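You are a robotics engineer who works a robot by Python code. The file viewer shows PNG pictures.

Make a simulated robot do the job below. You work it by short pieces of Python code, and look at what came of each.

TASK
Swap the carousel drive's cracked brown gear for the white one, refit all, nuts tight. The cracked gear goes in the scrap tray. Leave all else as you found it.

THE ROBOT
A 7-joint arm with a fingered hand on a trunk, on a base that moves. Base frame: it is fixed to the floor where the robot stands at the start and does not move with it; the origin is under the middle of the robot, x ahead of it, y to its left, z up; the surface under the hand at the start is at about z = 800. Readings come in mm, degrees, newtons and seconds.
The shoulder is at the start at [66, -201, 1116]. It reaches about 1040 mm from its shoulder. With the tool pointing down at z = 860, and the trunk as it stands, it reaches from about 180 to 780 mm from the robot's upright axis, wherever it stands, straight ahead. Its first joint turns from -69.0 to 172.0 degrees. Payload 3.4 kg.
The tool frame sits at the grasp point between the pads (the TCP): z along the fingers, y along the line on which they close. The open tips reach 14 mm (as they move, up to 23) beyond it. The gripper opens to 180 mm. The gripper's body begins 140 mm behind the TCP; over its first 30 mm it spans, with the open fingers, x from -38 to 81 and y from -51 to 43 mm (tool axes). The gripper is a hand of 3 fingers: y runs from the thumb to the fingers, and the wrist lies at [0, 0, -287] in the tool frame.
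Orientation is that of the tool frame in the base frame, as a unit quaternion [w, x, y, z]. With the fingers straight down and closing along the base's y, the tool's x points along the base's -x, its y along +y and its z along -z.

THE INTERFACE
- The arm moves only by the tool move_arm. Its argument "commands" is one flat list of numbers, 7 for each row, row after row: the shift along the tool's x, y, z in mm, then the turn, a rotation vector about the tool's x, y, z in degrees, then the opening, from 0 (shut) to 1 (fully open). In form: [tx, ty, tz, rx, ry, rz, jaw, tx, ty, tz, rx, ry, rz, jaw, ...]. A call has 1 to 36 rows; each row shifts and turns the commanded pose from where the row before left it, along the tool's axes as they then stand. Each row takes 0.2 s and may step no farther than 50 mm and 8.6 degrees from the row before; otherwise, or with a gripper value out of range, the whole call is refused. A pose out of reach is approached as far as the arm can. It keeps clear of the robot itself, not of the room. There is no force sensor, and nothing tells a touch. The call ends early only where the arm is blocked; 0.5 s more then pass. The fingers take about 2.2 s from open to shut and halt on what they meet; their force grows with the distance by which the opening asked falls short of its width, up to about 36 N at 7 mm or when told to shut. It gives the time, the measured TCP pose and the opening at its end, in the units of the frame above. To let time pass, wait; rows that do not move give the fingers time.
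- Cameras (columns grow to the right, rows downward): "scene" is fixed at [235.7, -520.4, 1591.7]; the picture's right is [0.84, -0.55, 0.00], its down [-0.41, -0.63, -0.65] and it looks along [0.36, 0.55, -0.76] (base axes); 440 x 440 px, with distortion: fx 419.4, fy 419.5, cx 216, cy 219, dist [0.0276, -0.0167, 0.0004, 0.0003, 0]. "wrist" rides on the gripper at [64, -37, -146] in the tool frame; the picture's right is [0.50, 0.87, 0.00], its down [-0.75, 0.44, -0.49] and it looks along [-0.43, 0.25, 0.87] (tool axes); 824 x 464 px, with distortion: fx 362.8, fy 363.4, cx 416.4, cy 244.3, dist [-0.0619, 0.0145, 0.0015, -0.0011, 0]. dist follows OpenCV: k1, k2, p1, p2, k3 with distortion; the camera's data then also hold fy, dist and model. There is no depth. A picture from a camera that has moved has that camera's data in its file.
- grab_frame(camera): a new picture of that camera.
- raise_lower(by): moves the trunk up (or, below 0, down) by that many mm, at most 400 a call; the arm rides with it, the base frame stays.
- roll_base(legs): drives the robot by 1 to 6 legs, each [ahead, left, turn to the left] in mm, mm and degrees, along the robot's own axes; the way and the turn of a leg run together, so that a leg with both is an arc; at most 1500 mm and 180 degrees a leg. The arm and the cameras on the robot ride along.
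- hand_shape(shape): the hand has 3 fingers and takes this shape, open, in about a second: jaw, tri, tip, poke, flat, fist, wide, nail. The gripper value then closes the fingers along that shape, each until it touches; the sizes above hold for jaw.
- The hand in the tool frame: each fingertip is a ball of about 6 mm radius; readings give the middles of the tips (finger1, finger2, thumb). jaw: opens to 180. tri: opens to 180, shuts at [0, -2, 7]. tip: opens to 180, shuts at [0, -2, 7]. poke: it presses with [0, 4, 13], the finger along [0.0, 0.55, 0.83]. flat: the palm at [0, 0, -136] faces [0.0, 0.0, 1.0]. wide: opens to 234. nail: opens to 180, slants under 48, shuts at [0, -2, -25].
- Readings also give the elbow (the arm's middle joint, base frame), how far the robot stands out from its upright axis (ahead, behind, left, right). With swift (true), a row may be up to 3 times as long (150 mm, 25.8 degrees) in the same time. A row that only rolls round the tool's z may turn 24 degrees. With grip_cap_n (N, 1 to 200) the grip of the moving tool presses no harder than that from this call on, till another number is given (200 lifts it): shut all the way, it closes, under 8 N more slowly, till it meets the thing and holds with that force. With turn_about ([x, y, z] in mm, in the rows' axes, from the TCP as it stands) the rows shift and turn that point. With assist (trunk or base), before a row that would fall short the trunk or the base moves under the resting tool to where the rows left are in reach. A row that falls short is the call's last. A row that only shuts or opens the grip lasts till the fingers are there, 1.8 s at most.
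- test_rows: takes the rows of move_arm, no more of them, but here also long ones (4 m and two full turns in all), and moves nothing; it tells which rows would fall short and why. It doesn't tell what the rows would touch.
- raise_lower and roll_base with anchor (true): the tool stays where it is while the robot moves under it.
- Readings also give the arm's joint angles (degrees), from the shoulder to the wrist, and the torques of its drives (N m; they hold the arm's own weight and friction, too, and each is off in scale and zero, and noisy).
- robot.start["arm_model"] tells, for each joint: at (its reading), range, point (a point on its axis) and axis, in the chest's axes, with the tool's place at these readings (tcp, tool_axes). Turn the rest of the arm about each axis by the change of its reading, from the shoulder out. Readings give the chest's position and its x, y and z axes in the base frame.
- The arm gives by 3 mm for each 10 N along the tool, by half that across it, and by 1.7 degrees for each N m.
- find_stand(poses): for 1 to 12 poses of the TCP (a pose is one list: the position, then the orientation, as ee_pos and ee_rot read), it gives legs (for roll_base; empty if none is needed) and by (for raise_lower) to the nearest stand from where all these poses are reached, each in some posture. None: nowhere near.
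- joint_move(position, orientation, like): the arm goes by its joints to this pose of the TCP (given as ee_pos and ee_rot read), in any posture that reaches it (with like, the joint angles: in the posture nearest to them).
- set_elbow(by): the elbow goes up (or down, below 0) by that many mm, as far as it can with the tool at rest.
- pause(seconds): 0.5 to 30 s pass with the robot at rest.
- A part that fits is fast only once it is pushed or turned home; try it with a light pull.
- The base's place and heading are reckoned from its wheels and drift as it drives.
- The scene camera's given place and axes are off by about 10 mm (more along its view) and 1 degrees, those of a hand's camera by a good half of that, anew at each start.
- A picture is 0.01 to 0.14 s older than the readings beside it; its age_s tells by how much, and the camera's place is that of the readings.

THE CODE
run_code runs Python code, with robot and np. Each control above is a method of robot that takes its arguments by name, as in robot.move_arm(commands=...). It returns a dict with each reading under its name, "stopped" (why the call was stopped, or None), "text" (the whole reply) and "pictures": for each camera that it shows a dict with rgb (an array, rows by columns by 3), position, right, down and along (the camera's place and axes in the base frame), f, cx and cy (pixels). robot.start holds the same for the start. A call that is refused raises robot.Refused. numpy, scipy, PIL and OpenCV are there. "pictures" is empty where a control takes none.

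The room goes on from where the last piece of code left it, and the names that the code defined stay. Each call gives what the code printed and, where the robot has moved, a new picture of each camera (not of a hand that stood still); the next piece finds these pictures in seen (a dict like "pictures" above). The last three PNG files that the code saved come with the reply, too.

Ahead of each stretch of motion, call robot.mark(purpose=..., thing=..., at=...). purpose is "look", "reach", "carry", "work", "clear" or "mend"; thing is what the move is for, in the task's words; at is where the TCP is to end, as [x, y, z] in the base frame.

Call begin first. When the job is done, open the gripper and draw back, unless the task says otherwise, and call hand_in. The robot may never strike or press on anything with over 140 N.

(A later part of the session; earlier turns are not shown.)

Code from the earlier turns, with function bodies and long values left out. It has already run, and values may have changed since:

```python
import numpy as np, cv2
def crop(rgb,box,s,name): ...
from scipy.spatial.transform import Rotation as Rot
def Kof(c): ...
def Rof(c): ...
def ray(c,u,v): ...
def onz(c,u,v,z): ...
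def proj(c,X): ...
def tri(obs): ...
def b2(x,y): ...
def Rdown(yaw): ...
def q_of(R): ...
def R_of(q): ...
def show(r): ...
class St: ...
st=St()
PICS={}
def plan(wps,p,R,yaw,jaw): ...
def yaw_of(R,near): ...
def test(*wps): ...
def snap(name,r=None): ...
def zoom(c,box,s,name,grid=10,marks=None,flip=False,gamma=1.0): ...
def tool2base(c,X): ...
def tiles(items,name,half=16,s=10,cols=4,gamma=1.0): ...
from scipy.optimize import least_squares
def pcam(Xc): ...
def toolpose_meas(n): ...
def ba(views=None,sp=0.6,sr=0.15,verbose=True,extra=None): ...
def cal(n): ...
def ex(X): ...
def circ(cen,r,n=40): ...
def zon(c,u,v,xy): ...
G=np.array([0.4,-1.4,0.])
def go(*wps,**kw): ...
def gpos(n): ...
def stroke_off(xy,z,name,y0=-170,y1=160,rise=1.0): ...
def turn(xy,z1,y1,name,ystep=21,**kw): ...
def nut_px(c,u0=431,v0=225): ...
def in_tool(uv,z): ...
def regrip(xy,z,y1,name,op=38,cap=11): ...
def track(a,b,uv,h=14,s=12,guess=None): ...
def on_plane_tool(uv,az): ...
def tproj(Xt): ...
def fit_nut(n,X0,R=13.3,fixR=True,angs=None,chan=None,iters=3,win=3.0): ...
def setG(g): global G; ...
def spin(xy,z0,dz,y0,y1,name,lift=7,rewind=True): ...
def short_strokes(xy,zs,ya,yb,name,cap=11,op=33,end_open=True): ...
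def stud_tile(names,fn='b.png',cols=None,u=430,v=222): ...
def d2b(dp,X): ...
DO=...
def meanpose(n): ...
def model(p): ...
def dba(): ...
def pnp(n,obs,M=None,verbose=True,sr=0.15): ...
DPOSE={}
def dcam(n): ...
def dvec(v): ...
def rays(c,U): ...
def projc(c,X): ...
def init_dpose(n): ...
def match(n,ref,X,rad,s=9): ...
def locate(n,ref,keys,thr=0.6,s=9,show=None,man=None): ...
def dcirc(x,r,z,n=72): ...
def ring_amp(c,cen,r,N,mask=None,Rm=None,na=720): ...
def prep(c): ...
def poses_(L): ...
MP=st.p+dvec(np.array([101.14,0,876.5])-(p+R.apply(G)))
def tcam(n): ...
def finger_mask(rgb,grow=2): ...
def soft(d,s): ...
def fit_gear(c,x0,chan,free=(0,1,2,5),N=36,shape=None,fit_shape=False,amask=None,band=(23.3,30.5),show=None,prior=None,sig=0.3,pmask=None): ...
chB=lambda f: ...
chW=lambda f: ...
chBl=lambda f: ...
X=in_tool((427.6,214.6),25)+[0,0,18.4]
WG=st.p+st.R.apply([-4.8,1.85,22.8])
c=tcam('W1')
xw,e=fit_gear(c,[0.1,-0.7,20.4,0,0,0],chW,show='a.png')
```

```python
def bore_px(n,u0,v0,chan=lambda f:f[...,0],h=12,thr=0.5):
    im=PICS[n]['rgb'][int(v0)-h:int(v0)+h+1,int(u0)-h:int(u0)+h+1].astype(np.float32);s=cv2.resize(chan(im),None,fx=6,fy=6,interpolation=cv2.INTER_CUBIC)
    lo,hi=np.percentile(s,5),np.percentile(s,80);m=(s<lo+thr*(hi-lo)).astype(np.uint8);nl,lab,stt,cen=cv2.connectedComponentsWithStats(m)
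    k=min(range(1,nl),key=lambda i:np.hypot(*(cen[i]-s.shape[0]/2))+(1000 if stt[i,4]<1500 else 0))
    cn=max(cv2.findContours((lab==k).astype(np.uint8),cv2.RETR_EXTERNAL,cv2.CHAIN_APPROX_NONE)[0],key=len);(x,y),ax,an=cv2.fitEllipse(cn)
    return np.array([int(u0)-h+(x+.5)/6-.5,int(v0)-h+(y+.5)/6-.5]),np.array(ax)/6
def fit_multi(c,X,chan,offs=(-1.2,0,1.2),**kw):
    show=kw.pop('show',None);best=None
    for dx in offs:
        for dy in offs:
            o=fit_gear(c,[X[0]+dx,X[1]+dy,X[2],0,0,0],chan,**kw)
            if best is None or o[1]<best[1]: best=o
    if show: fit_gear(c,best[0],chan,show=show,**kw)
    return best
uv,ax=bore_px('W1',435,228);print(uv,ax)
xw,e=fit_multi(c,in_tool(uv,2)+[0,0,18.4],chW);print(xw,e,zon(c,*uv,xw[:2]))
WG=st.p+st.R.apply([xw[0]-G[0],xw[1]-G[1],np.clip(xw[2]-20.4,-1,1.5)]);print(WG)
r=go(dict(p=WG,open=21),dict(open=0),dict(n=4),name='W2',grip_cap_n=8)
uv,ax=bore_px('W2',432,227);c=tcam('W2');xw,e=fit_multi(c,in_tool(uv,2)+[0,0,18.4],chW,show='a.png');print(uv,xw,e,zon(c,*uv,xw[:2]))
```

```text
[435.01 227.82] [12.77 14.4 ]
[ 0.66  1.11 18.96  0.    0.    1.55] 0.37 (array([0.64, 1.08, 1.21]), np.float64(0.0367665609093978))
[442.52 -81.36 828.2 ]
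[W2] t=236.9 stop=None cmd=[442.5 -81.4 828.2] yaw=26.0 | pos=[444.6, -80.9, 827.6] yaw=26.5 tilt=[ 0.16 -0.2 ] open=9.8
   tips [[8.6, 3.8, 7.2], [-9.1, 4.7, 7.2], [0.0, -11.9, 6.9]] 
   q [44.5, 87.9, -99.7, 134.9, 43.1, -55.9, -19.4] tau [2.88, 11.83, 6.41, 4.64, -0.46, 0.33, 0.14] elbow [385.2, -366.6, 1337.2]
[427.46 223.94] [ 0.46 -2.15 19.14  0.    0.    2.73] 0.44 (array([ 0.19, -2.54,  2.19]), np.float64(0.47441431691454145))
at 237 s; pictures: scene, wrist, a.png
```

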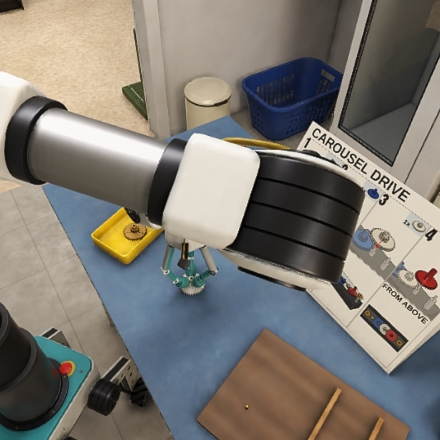

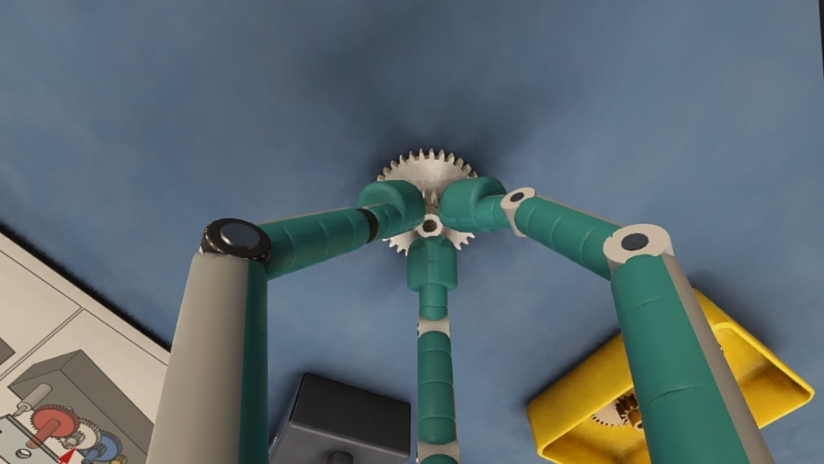

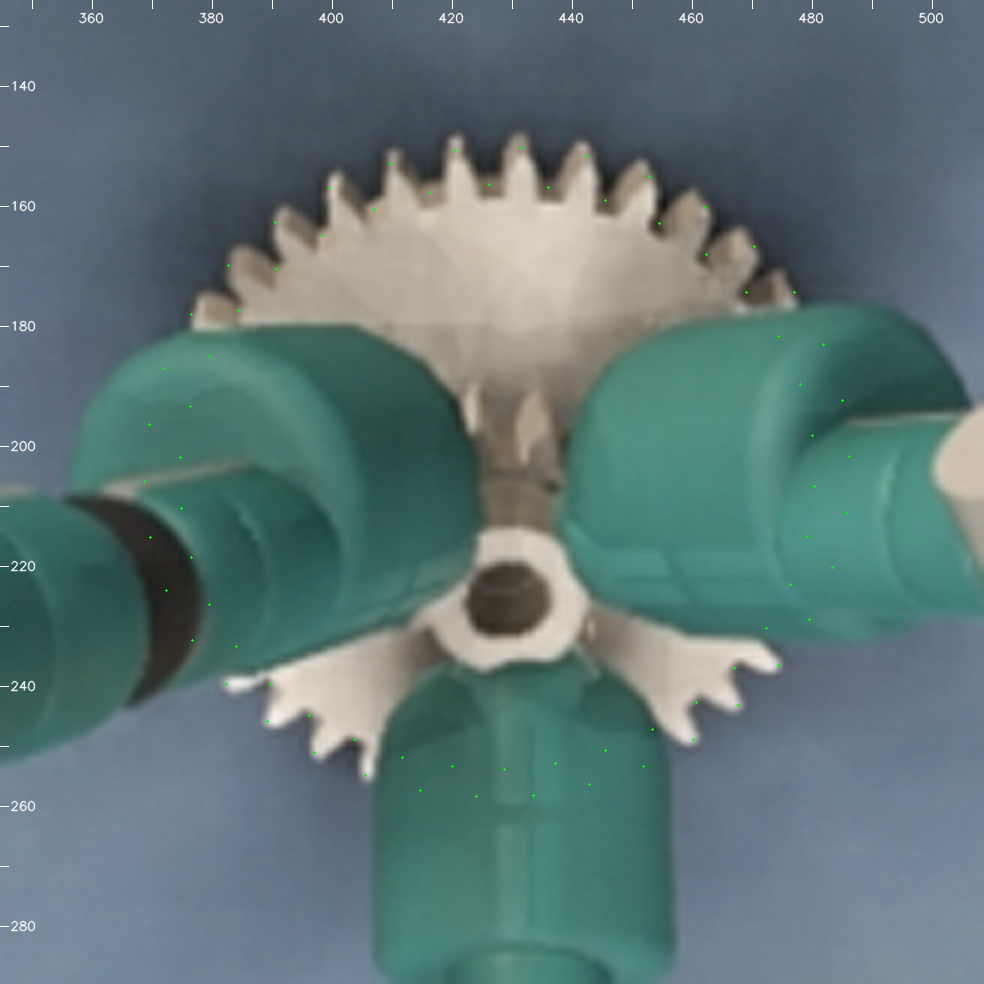

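```python
setG([0.3,-2.1,0])
MPg=MP[:2]+dvec([0.5,0.2,0])[:2]
robot.mark(purpose='carry',thing='white gear',at=[*MPg,908])
r=go(dict(p=WG+[3,2,20],step=10),dict(p=[490,-50,900],step=30),dict(p=[550,-10,932],step=35),dict(p=[635,52,932],step=35),dict(p=[*MPg,922],step=18),dict(p=[*MPg,908],step=7),name='W3')
p,R=locate('W3','B4',['sb','brass','c4t','sh2','st2','c1t'],thr=0.6,show='b.png')
```

```text
[W3] t=240.8 stop=None cmd=[659.5  68.3 908. ] yaw=26.0 | pos=[662.4, 69.6, 909.5] yaw=26.5 tilt=[0. 0.] open=9.2
   tips [[7.2, 4.4, 6.5], [-8.1, 4.0, 6.4], [0.0, -11.9, 6.9]] 
   q [66.3, 64.0, -86.0, 104.8, 74.7, -75.9, -39.5] tau [13.87, 5.84, 11.6, 2.17, -0.92, 0.39, 0.21] elbow [482.1, -239.7, 1291.0]
W3 G in drive [101.95  -0.18 908.23] yaw -4.11 tilt [-0.08 -0.07] d [-0.7  -0.14 -0.98 -0.05 -0.    0.29] res {'sb': (-0.1, 0.1), 'brass': (0.0, -0.0), 'c4t': (-0.2, 0.1), 'sh2': (0.1, 0.0), 'st2': (0.1, -0.2)}
  scores {'sb': 0.98, 'brass': 0.99, 'c4t': 0.99, 'sh2': 0.96, 'st2': 0.96}
at 241 s; pictures: scene, wrist, b.png
```

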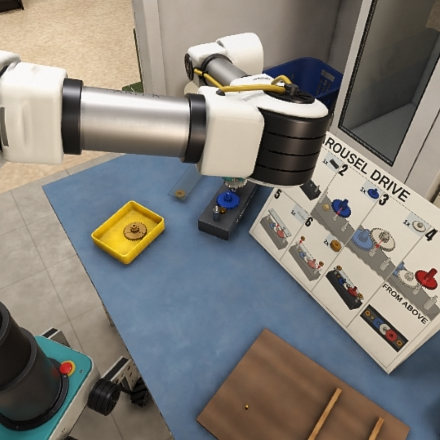

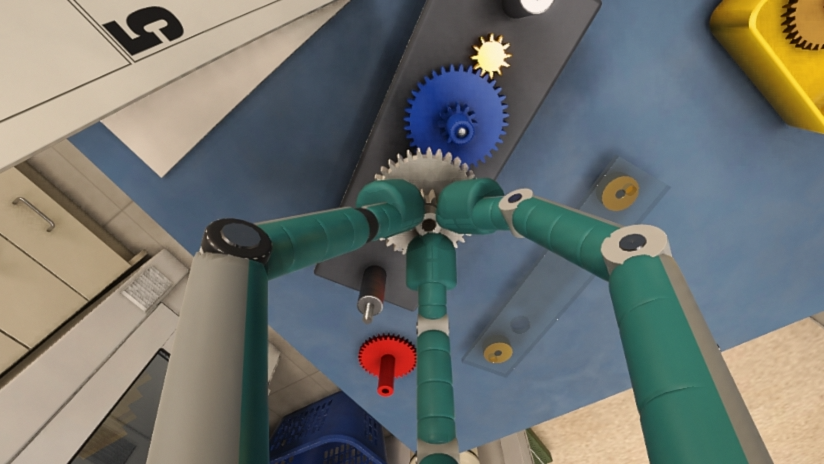

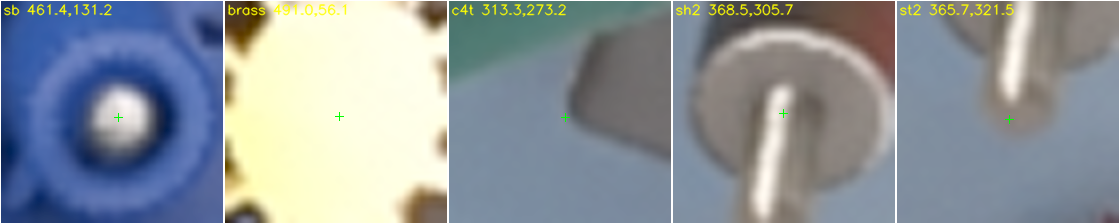

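```python
c=PICS['W3']
zoom(c,(370,110,490,265),8,'a.png',gamma=.8)
tiles([('brass',c,491,56.1),('sh2',c,369.6,305.7),('st2',c,367.1,320.1),('sb',c,461.6,131.3),('sh1',c,537,0)],'b.png',half=26,s=8,cols=3,gamma=1.0)
```

```text
at 241 s; pictures: a.png, b.png
```

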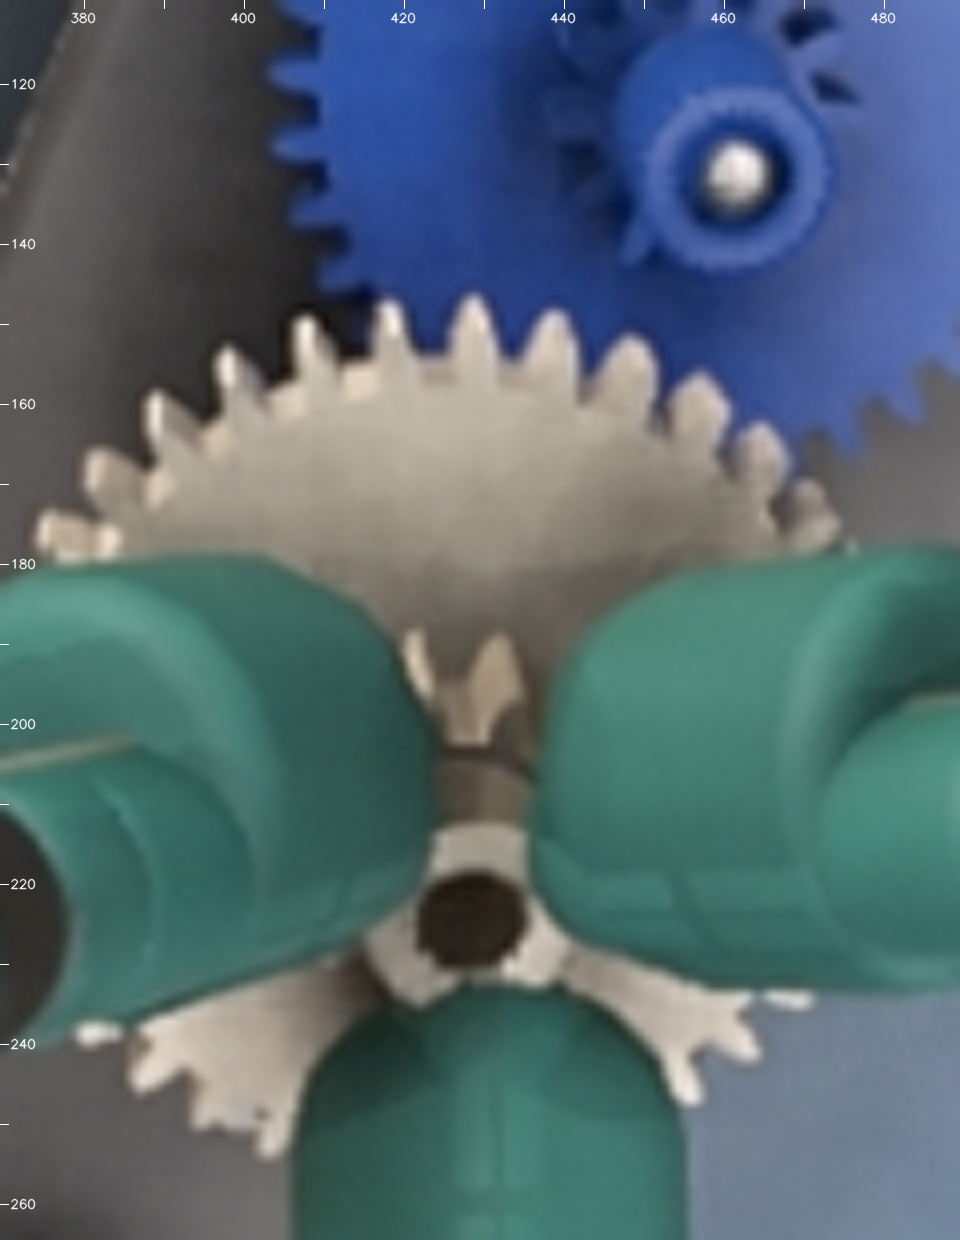

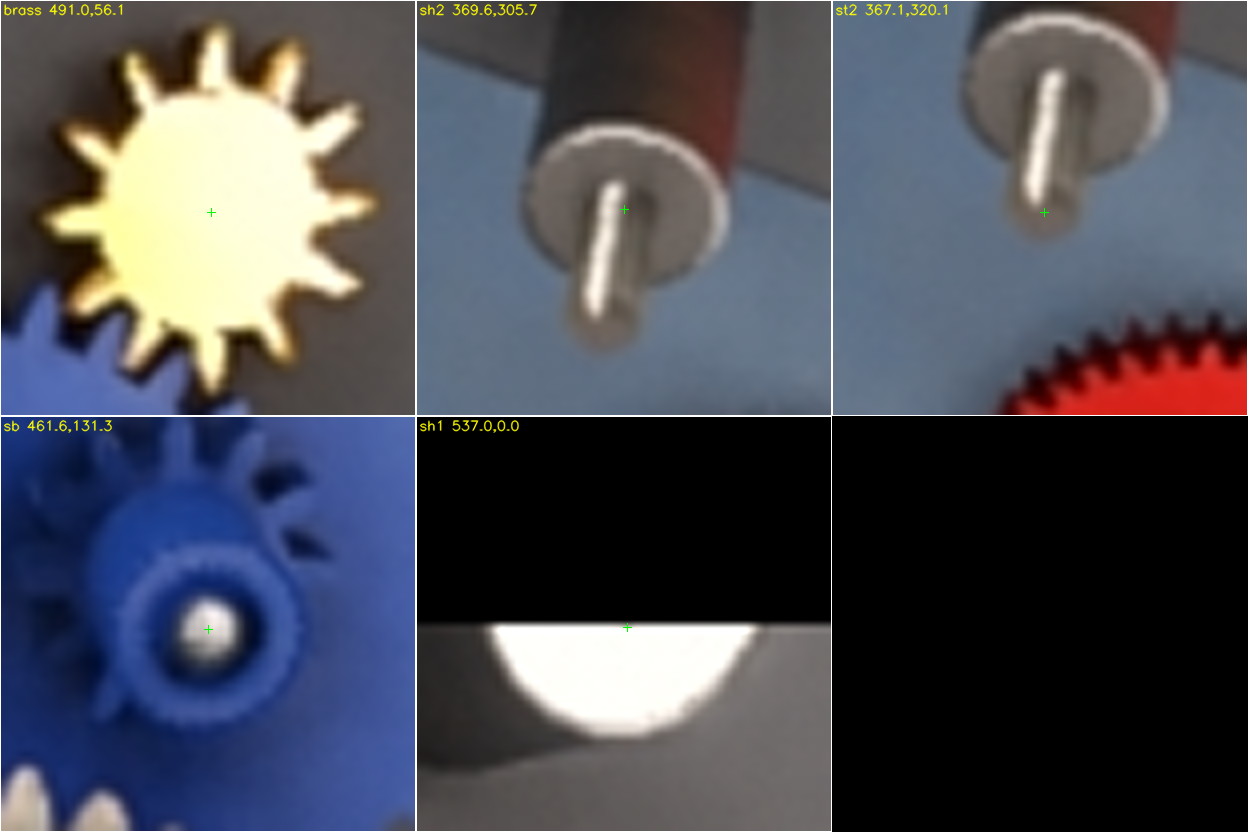

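```python
def px(L,x0,y0,s): return np.array([(x0+(x+.5)/s-.5,y0+(y+.5)/s-.5) for x,y in L])
def fit_tips(near,far,bore,x0,H=18.4,T=6.6,rt=28.7,tilt_sd=None,z_sd=None):
    c=tcam('W3');x=np.array(x0,float)
    def pts(x,an,af):
        Rm=Rot.from_rotvec(np.radians([x[3],x[4],0]));f=lambda a,z:np.c_[rt*np.cos(np.radians(a+x[5])),rt*np.sin(np.radians(a+x[5])),0*a+z]
        return projc(c,x[:3]+Rm.apply(np.r_[f(an,T),f(af,0),[[0,0,-H]]]))
    ang=lambda U,z:np.degrees([np.arctan2(*(in_tool(u,z)-x[:3])[1::-1]) for u in U])
    a1=ang(near,x[2]+T);a2=ang(far,x[2]);x[5]=np.degrees(np.angle(np.exp(1j*np.radians(np.r_[a1,a2])*36).sum()))/36
    an=np.round((a1-x[5])/10)*10;af=np.round((a2-x[5])/10)*10;U=np.r_[near,far,[bore]];w=np.r_[np.ones(len(U)-1)/.4,1/.2][:,None]
    s=least_squares(lambda y:np.r_[((pts(y,an,af)-U)*w).ravel(),y[3:5]/(tilt_sd or 50),(y[2]-x0[2])/(z_sd or 50)],x);x=s.x;x[5]%=10
    Rm=Rot.from_rotvec(np.radians([x[3],x[4],0]));sd=np.sqrt(np.diag(np.linalg.inv(s.jac.T@s.jac)))
    print('disc',x,'sd',sd,'rms',np.sqrt(np.mean((s.fun[:-5]*.4)**2)).round(2),'top',x[:3]+Rm.apply([0,0,-H]),'bottom',x[:3]+Rm.apply([0,0,T]))
    return x,x[:3]+Rm.apply([0,0,T]),Rm
n2=px([(205,293),(241,246),(286,205),(337,170),(394,148),(457,133),(520,131),(582,140),(641,159),(693,188),(738,226),(778,270)],345,126,6)
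f2=px([(224,684),(268,724),(317,757),(366,779),(695,743),(740,708),(779,667)],345,126,6);b2_=px([(508,599)],345,126,6)[0]
g2=fit_tips(n2,f2,b2_,[0,-2,20,0,0,0])
n3=px([(45,512),(97,447),(155,390),(228,345),(306,314),(389,297),(474,293),(556,309),(634,334),(704,371),(762,420),(808,479)],370,110,8)
f3=px([(80,1037),(134,1088),(198,1126),(270,1157),(696,1104),(757,1056),(812,1000)],370,110,8);b3=px([(471,918)],370,110,8)[0]
g3=fit_tips(n3,f3,b3,[0,-3,21,0,0,0])
DO['W3']=dict(sb=(461.7,131.3,.25),brass=(490.9,56.1,.4),sh2=(369.8,305.4,.4),st2=(367.1,320.6,.6),c4t=(313.8,273,1))
p,R=pnp('W3',DO['W3'])
def report(g,p,R,xs):
    x,bot,Rm=g;ax=R.apply(Rm.apply([0,0,1]));B=p+R.apply(bot);v=R.apply(Rm.apply([np.cos(np.radians(x[5])),np.sin(np.radians(x[5])),0]))
    print('bottom in drive',B,'off axis',B[:2]-[xs,0],'axis(down)',ax,'tilt',np.degrees(np.arccos(-ax[2])).round(2),'phase',(np.degrees(np.arctan2(v[1],v[0]))%10).round(2));return B,ax
B,ax=report(g3,p,R,101.14)
print('blue',fit_gear(dcam('W3'),[64.75,0,848.3,0,0,0],chBl,free=(0,1,5),amask=lambda a:(a>60)&(a<300)))
```

```text
disc [-0.49 -1.33 21.2  -0.02 -0.82  2.83] sd [0.1  0.07 0.27 0.25 0.24 0.12] rms 0.29 top [-0.22 -1.33  2.8 ] bottom [-0.58 -1.33 27.8 ]
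disc [-0.82 -2.6  21.89  2.84 -1.74  3.61] sd [0.1  0.07 0.27 0.25 0.24 0.12] rms 0.24 top [-0.26 -1.68  3.52] bottom [-1.02 -2.92 28.48]
W3 G in drive [101.94  -0.65 909.02] yaw -4.31 tilt [-0.01 -0.07] d [-0.7  -0.61 -0.19  0.02 -0.    0.09] res {'sb': (-0.1, -0.0), 'brass': (0.1, 0.1), 'sh2': (-0.0, -0.1), 'st2': (0.0, 0.2), 'c4t': (0.4, 0.2)}
bottom in drive [103.23  -1.58 880.54] off axis [ 2.09 -1.58] axis(down) [ 0.03 -0.05 -1.  ] tilt 3.38 phase 2.13
blue (array([ 64.75,  -0.53, 848.3 ,   0.  ,   0.  ,   3.15]), 0.21)
at 241 s; pictures: none, as the robot has not moved
```

```python
def cur_tilt(): return np.degrees((st.R*Rdown(st.yaw).inv()).as_rotvec())
setG(g3[1])
lev=np.degrees(np.cross(ax,[0,0,-1.]));TILT=dvec(lev)*0.9;TILT[2]=0;print(TILT)
WI=st.p+dvec(np.array([101.14,0,874.5])-B)
r=go(dict(p=WI,yaw=30.6,tilt=TILT,n=3),name='W4')
p,R=locate('W4','W3',['sb','brass','sh2','st2','c4t'],thr=0.6)
def carry_pts(a,b,U,h=5,s=4): 
    o=[track(a,b,u,h=h,s=s) for u in U];print('min score',round(min(v for _,v in o),2));return np.array([q for q,_ in o])
n4=carry_pts('W3','W4',n3);f4=carry_pts('W3','W4',f3,h=4);b4=carry_pts('W3','W4',[b3],h=7)[0];print(n4-n3,f4-f3,b4-b3)
g4=fit_tips(n4,f4,b4,g3[0]);B,ax=report(g4,p,R,101.14)
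zoom(PICS['W4'],(370,110,490,265),8,'a.png',gamma=.8,marks=np.r_[n4,f4,[b4]])
```

```text
[1.57 2.6  0.  ]
[W4] t=241.9 stop=None cmd=[658.5  68.4 873.5] yaw=30.6 | pos=[660.2, 68.7, 903.5] yaw=30.7 tilt=[1.63 2.71] open=10.2
   tips [[7.1, 2.6, 6.7], [-9.4, 3.8, 6.8], [-0.7, -12.4, 7.3]] 
   q [65.9, 63.9, -85.4, 102.5, 78.4, -74.8, -47.0] tau [13.84, 6.44, 11.79, 2.33, -0.79, 0.42, 0.14] elbow [481.6, -236.5, 1291.5]
W4 G in drive [101.42   0.17 874.23] yaw -0.06 tilt [2.73 1.43] d [-0.   -0.27 -0.9   0.    0.    0.  ] res {'sb': (0.1, -0.1), 'brass': (-0.1, 0.1), 'sh2': (-0.5, 0.1), 'st2': (0.3, 0.1), 'c4t': (0.1, -0.2)}
  scores {'sb': 0.99, 'brass': 0.98, 'sh2': 0.9, 'st2': 0.98, 'c4t': 0.93}
min score 0.92
min score 0.69
min score 0.95
[[ 0.   -1.  ]
 [ 0.   -0.75]
 [ 0.25 -0.5 ]
 [ 0.   -0.25]
 [ 0.   -0.25]
 [ 0.   -0.5 ]
 [ 0.    0.  ]
 [ 0.25 -0.25]
 [ 0.    0.25]
 [ 0.    0.25]
 [ 0.    0.  ]
 [-0.25 -0.25]] [[-0.75 -0.25]
 [-4.    0.75]
 [ 0.25 -2.25]
 [-0.75  0.  ]
 [-0.75  0.  ]
 [-0.5   0.  ]
 [-0.75  0.  ]] [-0.5  -0.25]
disc [-0.8  -2.9  21.8   2.98 -1.77  4.23] sd [0.1  0.07 0.27 0.25 0.24 0.12] rms 0.76 top [-0.23 -1.95  3.43] bottom [-1.01 -3.25 28.38]
bottom in drive [101.41  -0.16 874.32] off axis [ 0.27 -0.16] axis(down) [ 0.01 -0.   -1.  ] tilt 0.43 phase 5.7
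at 242 s; pictures: scene, wrist, a.png
```

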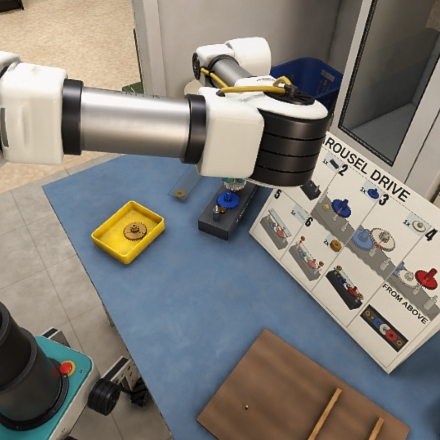

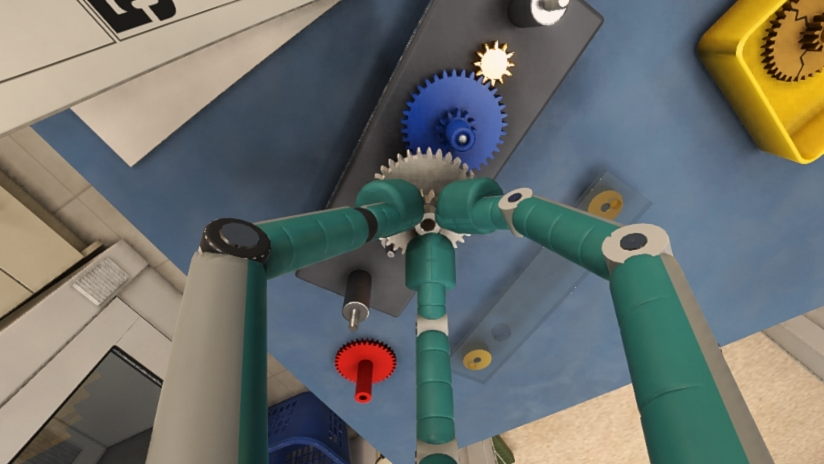

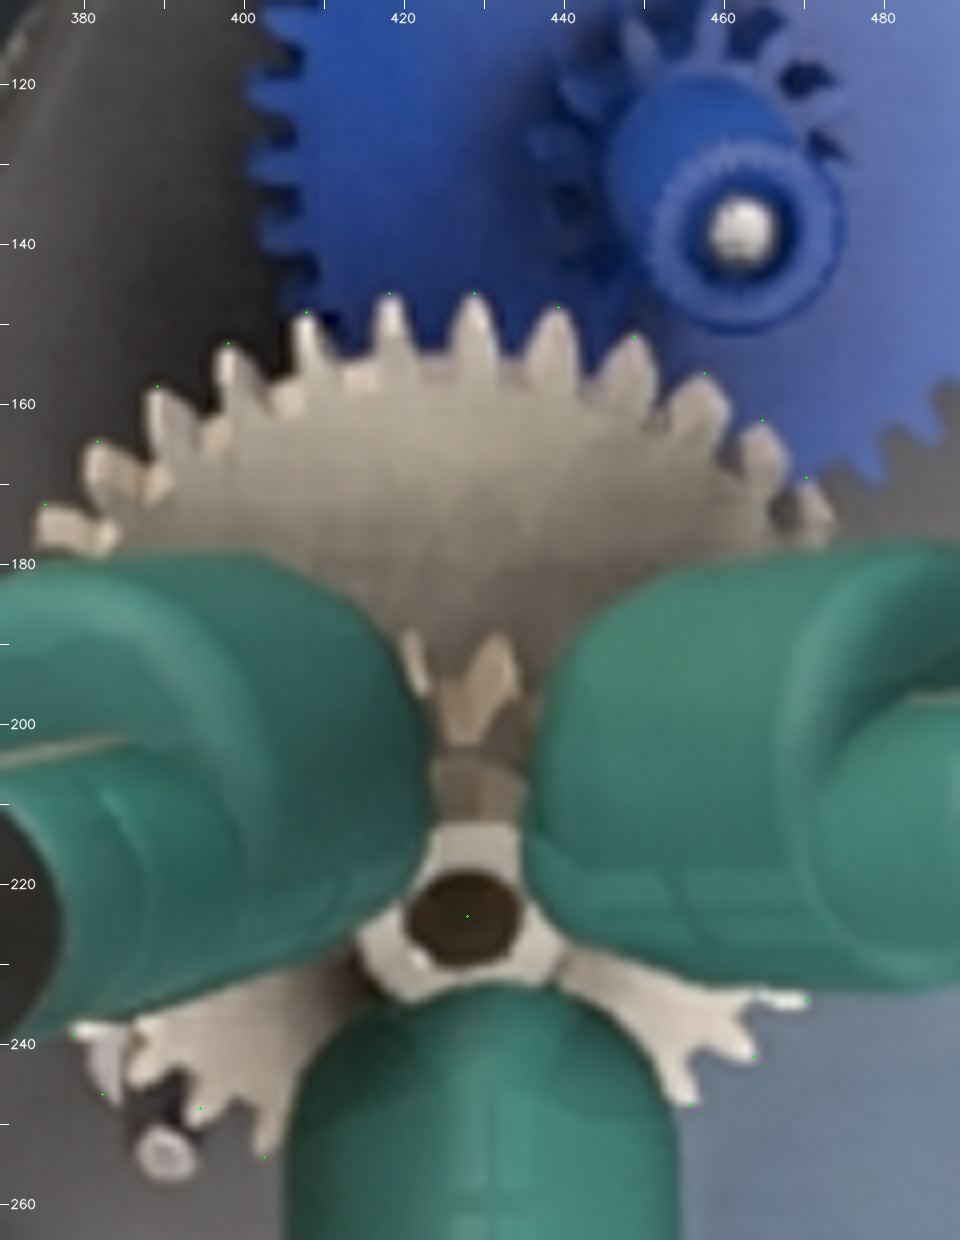

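```python
robot.mark(purpose='work',thing='white gear',at=[WI[0],WI[1],877])
WI=WI+dvec([-0.2,0.1,0])
r=go(dict(p=WI+[0,0,-6],yaw=31.4,tilt=TILT,step=1.6),dict(p=WI+[0,0,-15],tilt=TILT,step=3),name='W5')
p,R=locate('W5','W3',['sb','brass','sh2','st2','c4t'],thr=0.6)
n5=carry_pts('W3','W5',n3);f5=carry_pts('W3','W5',f3[[0,3,4,5,6]],h=4);b5=carry_pts('W3','W5',[b3],h=7)[0];print((n5-n3).mean(0),(f5-f3[[0,3,4,5,6]]).mean(0),b5-b3)
g5=fit_tips(n5,f5,b5,g3[0]);B,ax=report(g5,p,R,101.14)
zoom(PICS['W5'],(370,110,490,265),8,'a.png',gamma=.8,marks=np.r_[n5,f5,[b5]])
```

```text
[W5] t=243.7 stop=None cmd=[658.2  68.4 858.5] yaw=31.4 | pos=[660.2, 68.2, 888.0] yaw=31.2 tilt=[1.62 2.71] open=10.1
   tips [[7.1, 2.6, 6.7], [-9.4, 3.8, 6.8], [-0.7, -12.4, 7.3]] 
   q [64.6, 63.3, -85.8, 101.3, 77.6, -73.3, -47.9] tau [13.23, 6.7, 10.91, 1.74, -0.68, -0.02, 0.13] elbow [480.9, -236.0, 1287.5]
W5 G in drive [100.81  -0.14 859.09] yaw 0.55 tilt [2.79 1.46] d [-0.38 -0.98 -0.17  0.02 -0.01  0.14] res {'sb': (0.1, -0.1), 'brass': (-0.1, 0.1), 'sh2': (-0.6, -0.3), 'st2': (0.2, 0.3), 'c4t': (0.2, -0.0)}
  scores {'sb': 0.97, 'brass': 0.98, 'sh2': 0.86, 'st2': 0.72, 'c4t': 0.99}
min score 0.22
min score 0.81
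min score 0.97
[1.06 0.71] [-1.5  -0.15] [-0.75  0.  ]
disc [-1.55 -2.38 23.42  2.44 -1.25  5.46] sd [0.1  0.08 0.3  0.26 0.26 0.13] rms 0.85 top [-1.15 -1.6   5.04] bottom [-1.69 -2.67 30.01]
bottom in drive [101.45   0.2  857.56] off axis [0.31 0.2 ] axis(down) [-0.    0.01 -1.  ] tilt 0.41 phase 5.09
at 244 s; pictures: scene, wrist, a.png
```

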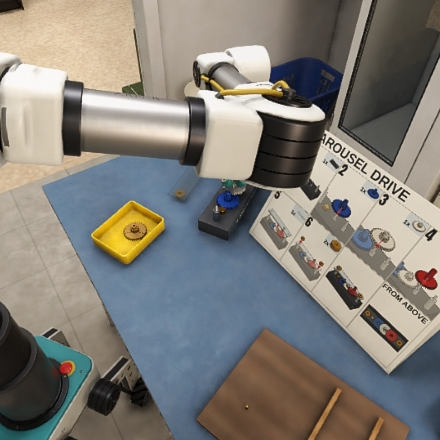

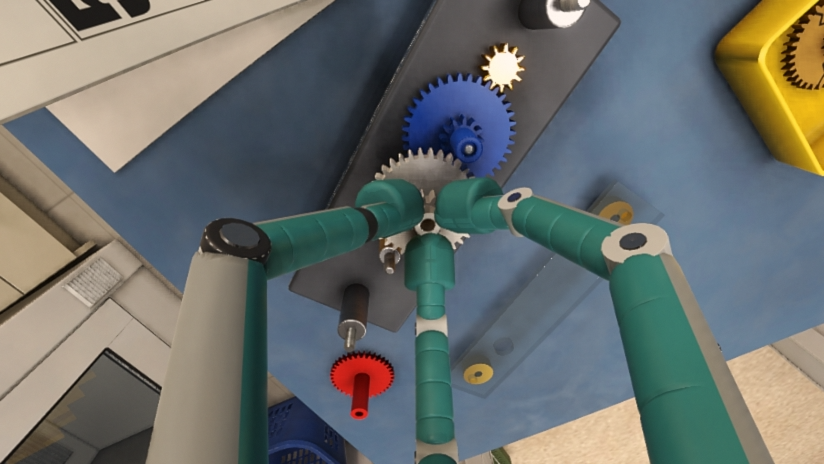

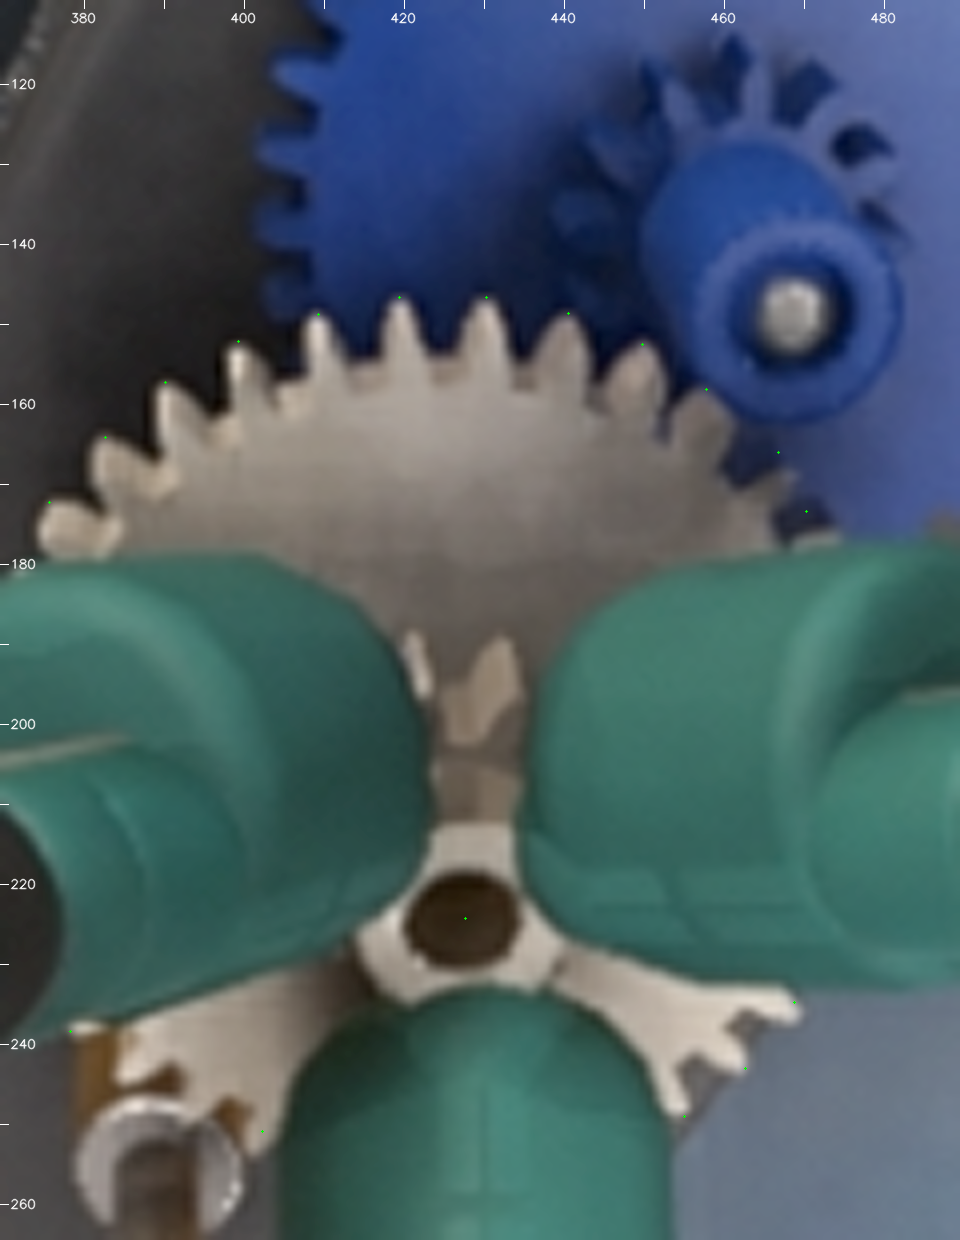

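```python
g5=fit_tips(n5[:9],f5[[0,2,3,4]],b5,g3[0],z_sd=.3);B,ax=report(g5,p,R,101.14)
v=R.apply(g5[2].apply([np.cos(np.radians(g5[0][5])),np.sin(np.radians(g5[0][5])),0]));ph=np.degrees(np.arctan2(v[1],v[0]))%10
YW=31.4+np.clip(6.7-ph,-2,2);print(YW)
W5p=st.p.copy()
r=go(dict(p=W5p+[0,0,-1],yaw=YW,tilt=TILT),dict(p=W5p+[0,0,-10.3],tilt=TILT,step=1.6),name='W6')
p,R=locate('W6','W5',['sb','brass','sh2','st2','c4t'],thr=0.6)
zoom(PICS['W6'],(370,110,490,265),8,'a.png',gamma=.8)
print(track('W5','W6',b5,h=7,s=4)[0]-b5)
```

```text
disc [-1.04 -2.71 22.01  2.53 -1.69  5.35] sd [0.09 0.07 0.22 0.26 0.29 0.15] rms 0.4 top [-0.5  -1.9   3.64] bottom [-1.23 -3.   28.6 ]
bottom in drive [101.02  -0.2  858.97] off axis [-0.12 -0.2 ] axis(down) [ 0.  0. -1.] tilt 0.38 phase 5.18
32.91723134639944
[W6] t=245.2 stop=None cmd=[658.2  68.4 848.2] yaw=32.9 | pos=[659.4, 68.2, 878.9] yaw=33.0 tilt=[1.61 2.63] open=9.3
   tips [[7.1, 2.6, 6.7], [-9.4, 3.8, 6.8], [-0.7, -12.4, 7.3]] 
   q [64.9, 62.9, -87.6, 100.4, 77.6, -71.8, -49.9] tau [12.44, 6.57, 10.15, 1.66, -0.59, 0.04, 0.09] elbow [483.4, -232.5, 1287.8]
W6 G in drive [100.72  -0.2  850.29] yaw 2.39 tilt [2.85 1.53] d [ 0.11 -1.18 -0.09  0.04  0.1   0.17] res {'sb': (-0.0, 0.2), 'brass': (-0.0, -0.1), 'sh2': (-0.1, -0.2), 'st2': (-0.1, 0.2), 'c4t': (0.2, -0.1)}
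  scores {'sb': 0.93, 'brass': 0.99, 'sh2': 0.96, 'st2': 0.84, 'c4t': 0.99}
[0.25 0.  ]
at 245 s; pictures: scene, wrist, a.png
```

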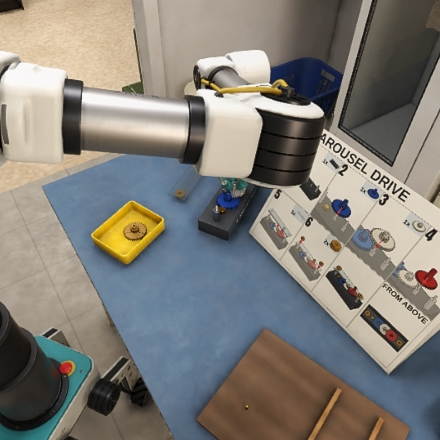

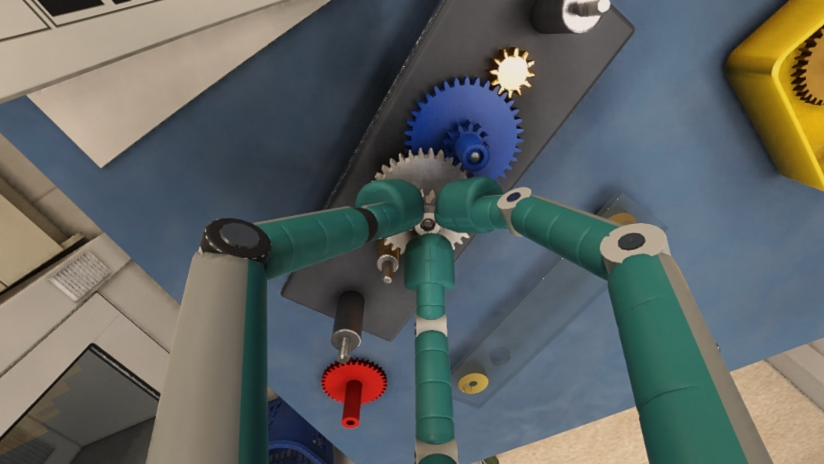

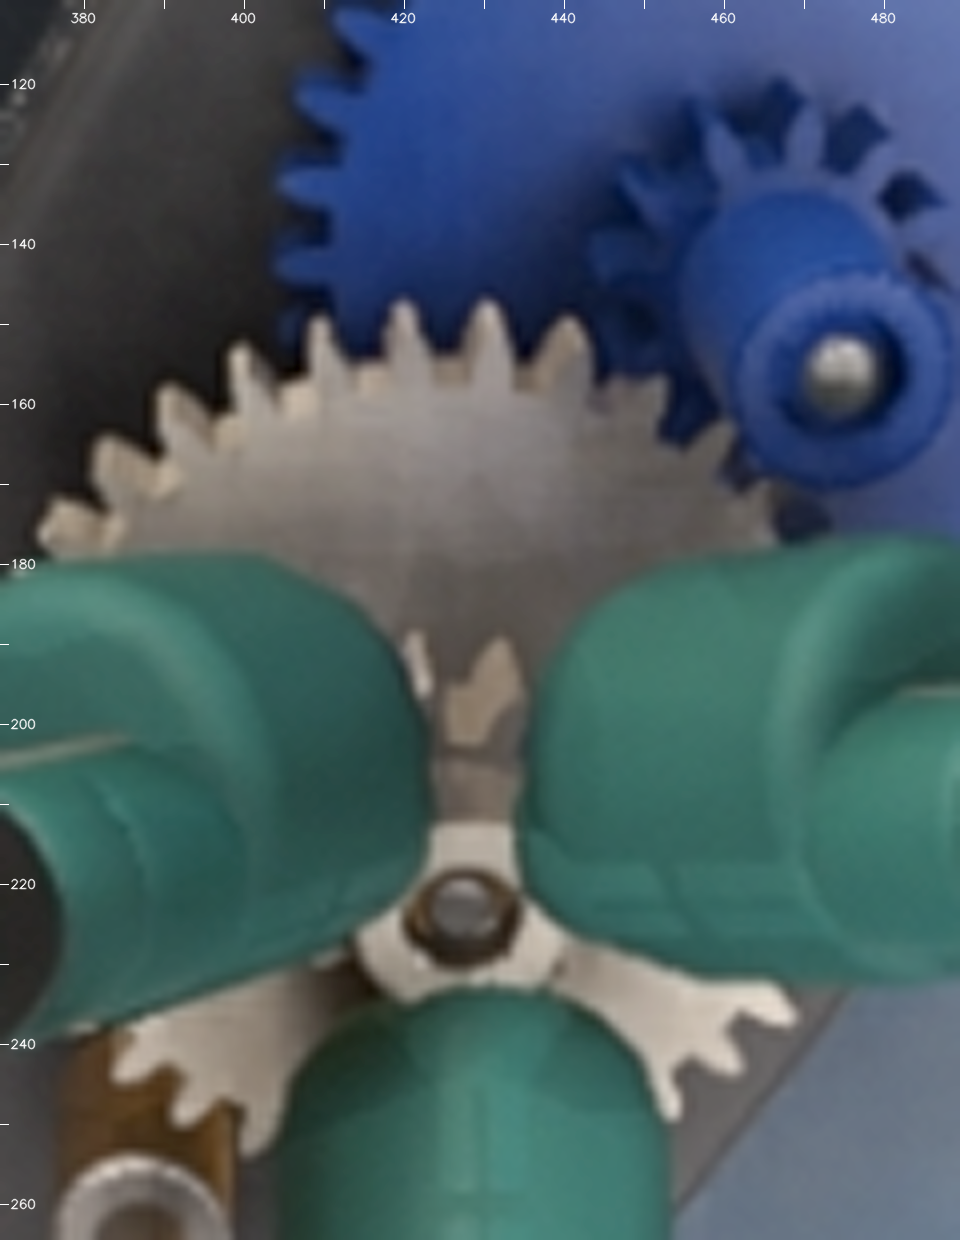

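```python
robot.mark(purpose='clear',thing='white gear',at=[*MP[:2],920])
r=go(dict(p=st.p+[0,0,1.2],tilt=TILT,open=0),dict(open=21,tilt=TILT),dict(tilt=TILT),name='W7')
setG([0.1,-0.7,0])
r=go(dict(p=st.p+[0,0,18],tilt=TILT,step=9),dict(p=[*MP[:2],915],yaw=20,open=30,step=12),name='W8')
p,R=locate('W8','W3',['sb','brass','sh2','st2','c4t'],thr=0.6)
c=dcam('W8');print(fit_gear(c,[101.14,0,856,0,0,0],chW,free=(0,1,5)),fit_gear(c,[64.75,0,848.3,0,0,0],chBl,free=(0,1,5),amask=lambda a:(a>60)&(a<300)))
zoom(c,(365,100,505,260),7,'a.png',gamma=.9,marks=projc(c,np.r_[dcirc(101.14,28.7,856,36),dcirc(101.14,6,874.4,18)]))
```

```text
[W7] t=246.7 stop=None cmd=[658.2  68.4 849.4] yaw=32.9 | pos=[659.0, 68.3, 878.7] yaw=33.0 tilt=[1.58 2.74] open=21.1
   tips [[15.1, 7.8, 6.8], [-13.8, 7.9, 6.6], [-0.2, -17.0, 7.0]] 
   q [64.9, 62.8, -87.5, 100.4, 77.6, -71.9, -49.8] tau [14.63, 6.83, 11.73, 2.26, -0.76, 0.27, 0.14] elbow [483.4, -232.5, 1287.8]
[W8] t=248.1 stop=None cmd=[659.2  67.9 915. ] yaw=20.0 | pos=[661.0, 68.5, 916.6] yaw=20.3 tilt=[ 0.27 -0.19] open=30.2
   tips [[17.7, 11.3, 6.9], [-17.7, 11.1, 6.6], [-0.1, -21.3, 6.8]] 
   q [66.7, 64.6, -85.7, 105.6, 75.0, -76.4, -33.3] tau [14.46, 6.56, 12.19, 2.38, -0.73, 0.22, 0.17] elbow [481.5, -240.5, 1296.9]
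W8 G in drive [101.21  -0.3  915.93] yaw -10.35 tilt [ 0.07 -0.34] d [ 0.07 -1.25 -0.65  0.02 -0.04  0.26] res {'sb': (0.1, -0.1), 'brass': (-0.1, 0.1), 'sh2': (0.1, 0.0), 'st2': (-0.2, -0.1), 'c4t': (0.1, 0.1)}
  scores {'sb': 0.98, 'brass': 0.98, 'sh2': 0.95, 'st2': 0.97, 'c4t': 0.99}
(array([101.14,   0.14, 856.  ,   0.  ,   0.  ,   6.41]), 0.28) (array([ 64.67,  -0.51, 848.3 ,   0.  ,   0.  ,   3.16]), 0.22)
at 248 s; pictures: scene, wrist, a.png
```

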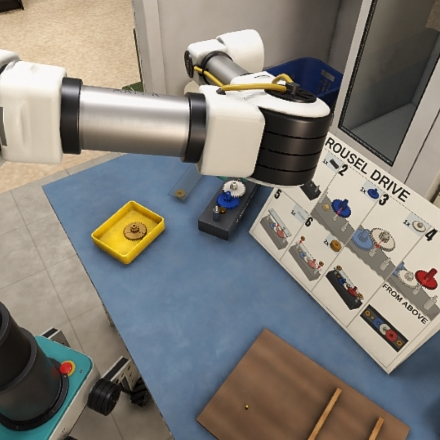

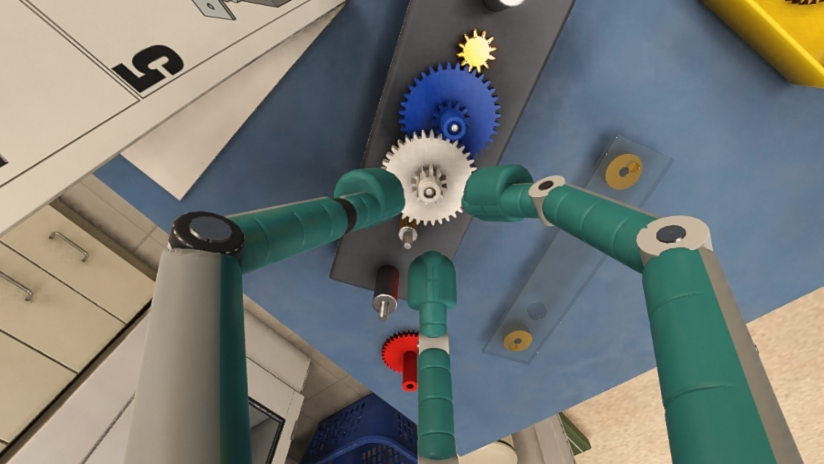

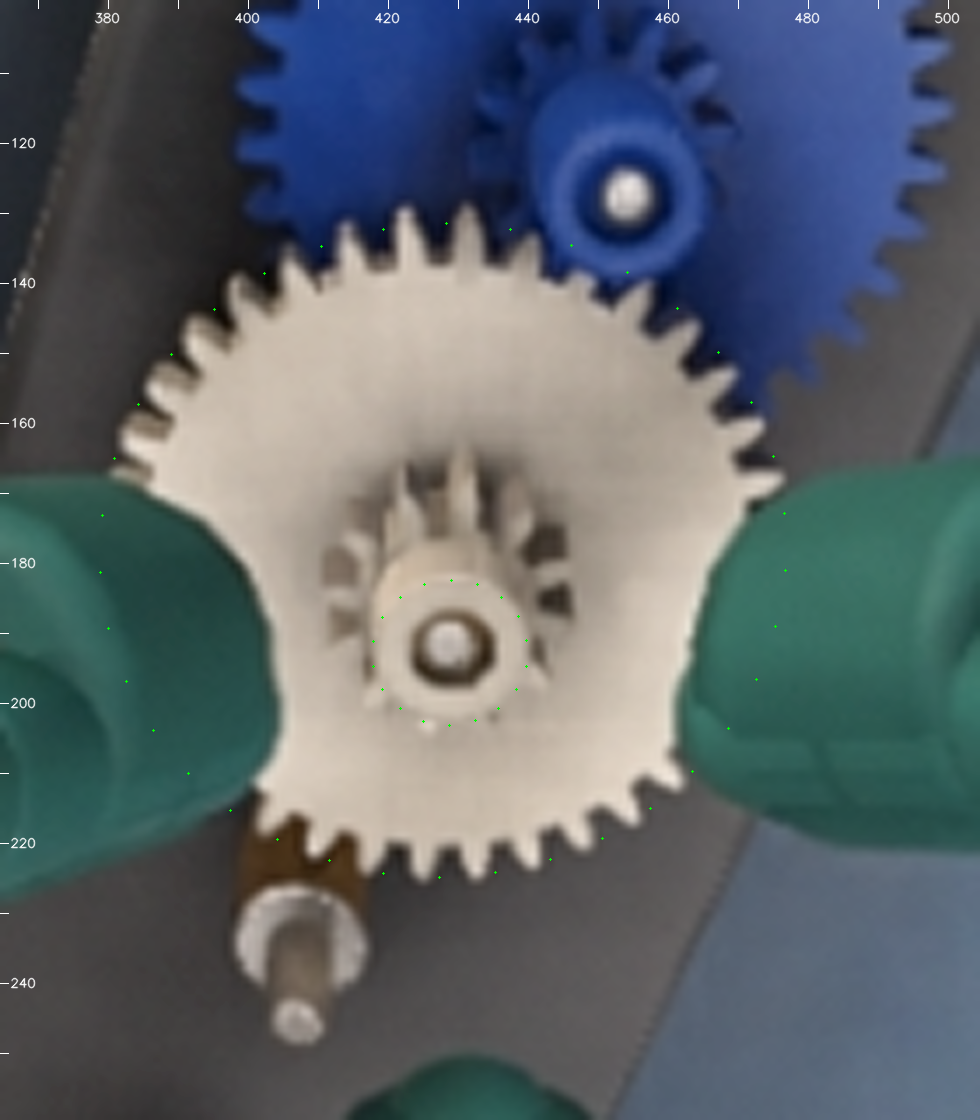

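```python
for uv in [(430.6,168.4),(422,170.6),(445.6,181.3),(411,185)]:
    X=onz(c,*uv,863.8)-[101.14,0.14,0];print(np.hypot(*X[:2]).round(1),(np.degrees(np.arctan2(X[1],X[0]))%30).round(1))
print('red shaft',zon(c,407,245.6,np.array([137.5,0])),onz(c,407,245.6,872),onz(c,407.7,234.6,857.3))
robot.mark(purpose='reach',thing='red gear',at=[792,204,866])
r=robot.raise_lower(by=-240,anchor=True);st.last=r;show(r)
RT2=np.array([791.3,205.3])
r=go(dict(p=[720,130,922],yaw=14),dict(p=[780,195,900],yaw=6),dict(p=[*RT2,866],yaw=0,step=18),name='R7')
c=tcam('R7')
```

```text
10.3 14.0
9.8 12.1
10.0 5.9
9.9 16.5
red shaft (array([137.5 ,   0.01, 872.21]), np.float64(0.007941847580538307)) [137.61   0.04 872.  ] [138.09   0.35 857.3 ]
stopped None
t 252.3
ee_pos [661.9, 68.9, 917.3]
ee_rot [0.001, -0.176, 0.984, 0.002]
opening 30.2
fingertips [[17.7, 11.3, 6.9], [-17.7, 11.1, 6.6], [-0.1, -21.3, 6.8]]
joint angles [93.1, 72.2, -71.9, 118.2, 94.6, -102.4, -29.6]
joint torques [12.76, 2.85, 11.94, 0.67, -0.76, 0.22, 0.22]
elbow [501.3, -257.1, 1128.2]
robot x, y, heading [12.0, 88.1, 34.7]
chest position [54.1, 108.1, 1131.8]
[R7] t=254.7 stop=None cmd=[791.3 205.3 866. ] yaw=0.0 | pos=[794.6, 205.4, 866.7] yaw=0.3 tilt=[-0.11 -0.11] open=30.2
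   tips [[17.7, 11.3, 6.9], [-17.7, 11.1, 6.6], [-0.1, -21.3, 6.8]] 
   q [91.8, 44.3, -75.5, 78.6, 83.0, -99.1, -22.8] tau [20.12, 2.19, 11.38, 2.05, -0.92, 0.41, 0.18] elbow [560.5, -80.3, 1104.5]
at 255 s; pictures: scene, wrist
```

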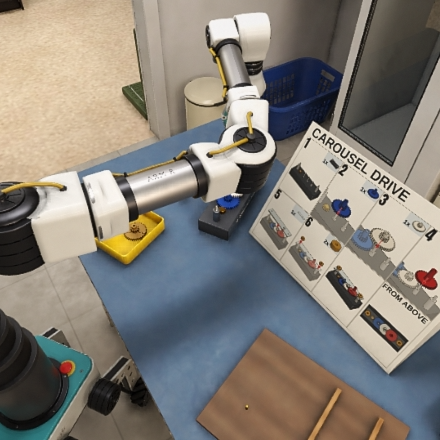

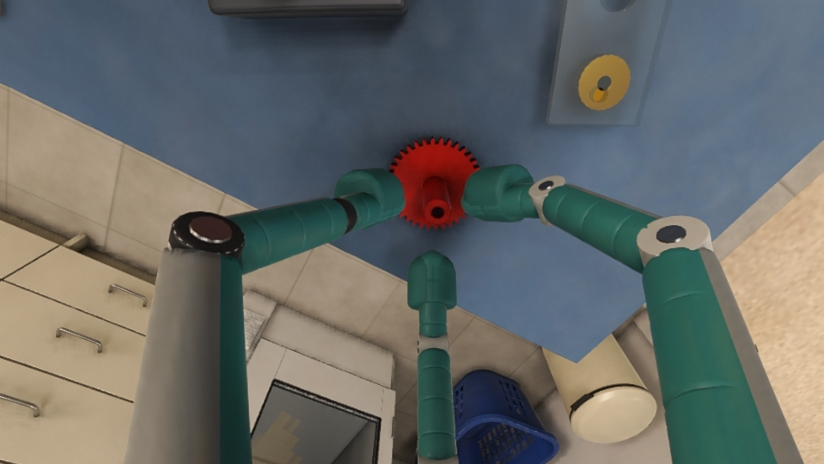

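```python
chR=lambda f:f[...,0]-f[...,1]
uv,ax_=bore_px('R7',437,212,h=9);print(uv,ax_)
xr,e=fit_multi(c,in_tool(uv,22)+[0,0,37],chR,show='a.png');print(xr,e,zon(c,*uv,xr[:2]))
top=zon(c,*uv,xr[:2])[0]
setG([0.3,-0.6,0])
RG=st.p+st.R.apply([xr[0]-G[0],xr[1]-G[1],xr[2]-37+2.5]);print(RG)
r=go(dict(p=RG+[0,0,12],open=26,step=8),dict(p=RG,step=5),name='R8')
c=tcam('R8');uv,ax_=bore_px('R8',431,229,h=11);xr,e=fit_multi(c,in_tool(uv,-2)+[0,0,37],chR,show='b.png');print(uv,xr,e,zon(c,*uv,xr[:2]))
```

```text
[437.24 212.12] [11.47 12.94]
[-0.76  4.49 61.13  0.    0.    6.66] 0.25 (array([-0.73,  4.52, 24.33]), np.float64(-0.04399348417917267))
[792.16 210.49 839.37]
[R8] t=256.1 stop=None cmd=[792.2 210.5 839.4] yaw=0.0 | pos=[795.1, 209.9, 839.8] yaw=0.3 tilt=[-0.11 -0.  ] open=25.4
   tips [[17.2, 9.5, 7.7], [-17.2, 10.2, 7.1], [0.1, -19.2, 7.6]] 
   q [89.6, 43.6, -75.9, 77.8, 81.7, -96.9, -23.0] tau [20.39, 2.77, 11.3, 2.43, -1.0, 0.41, 0.08] elbow [559.1, -74.1, 1093.3]
[431.03 230.73] [ 0.05 -0.71 34.24  0.    0.    6.65] 0.31 (array([ 0.01, -0.77, -2.33]), np.float64(0.07289638933450104))
at 256 s; pictures: scene, wrist, a.png, b.png
```

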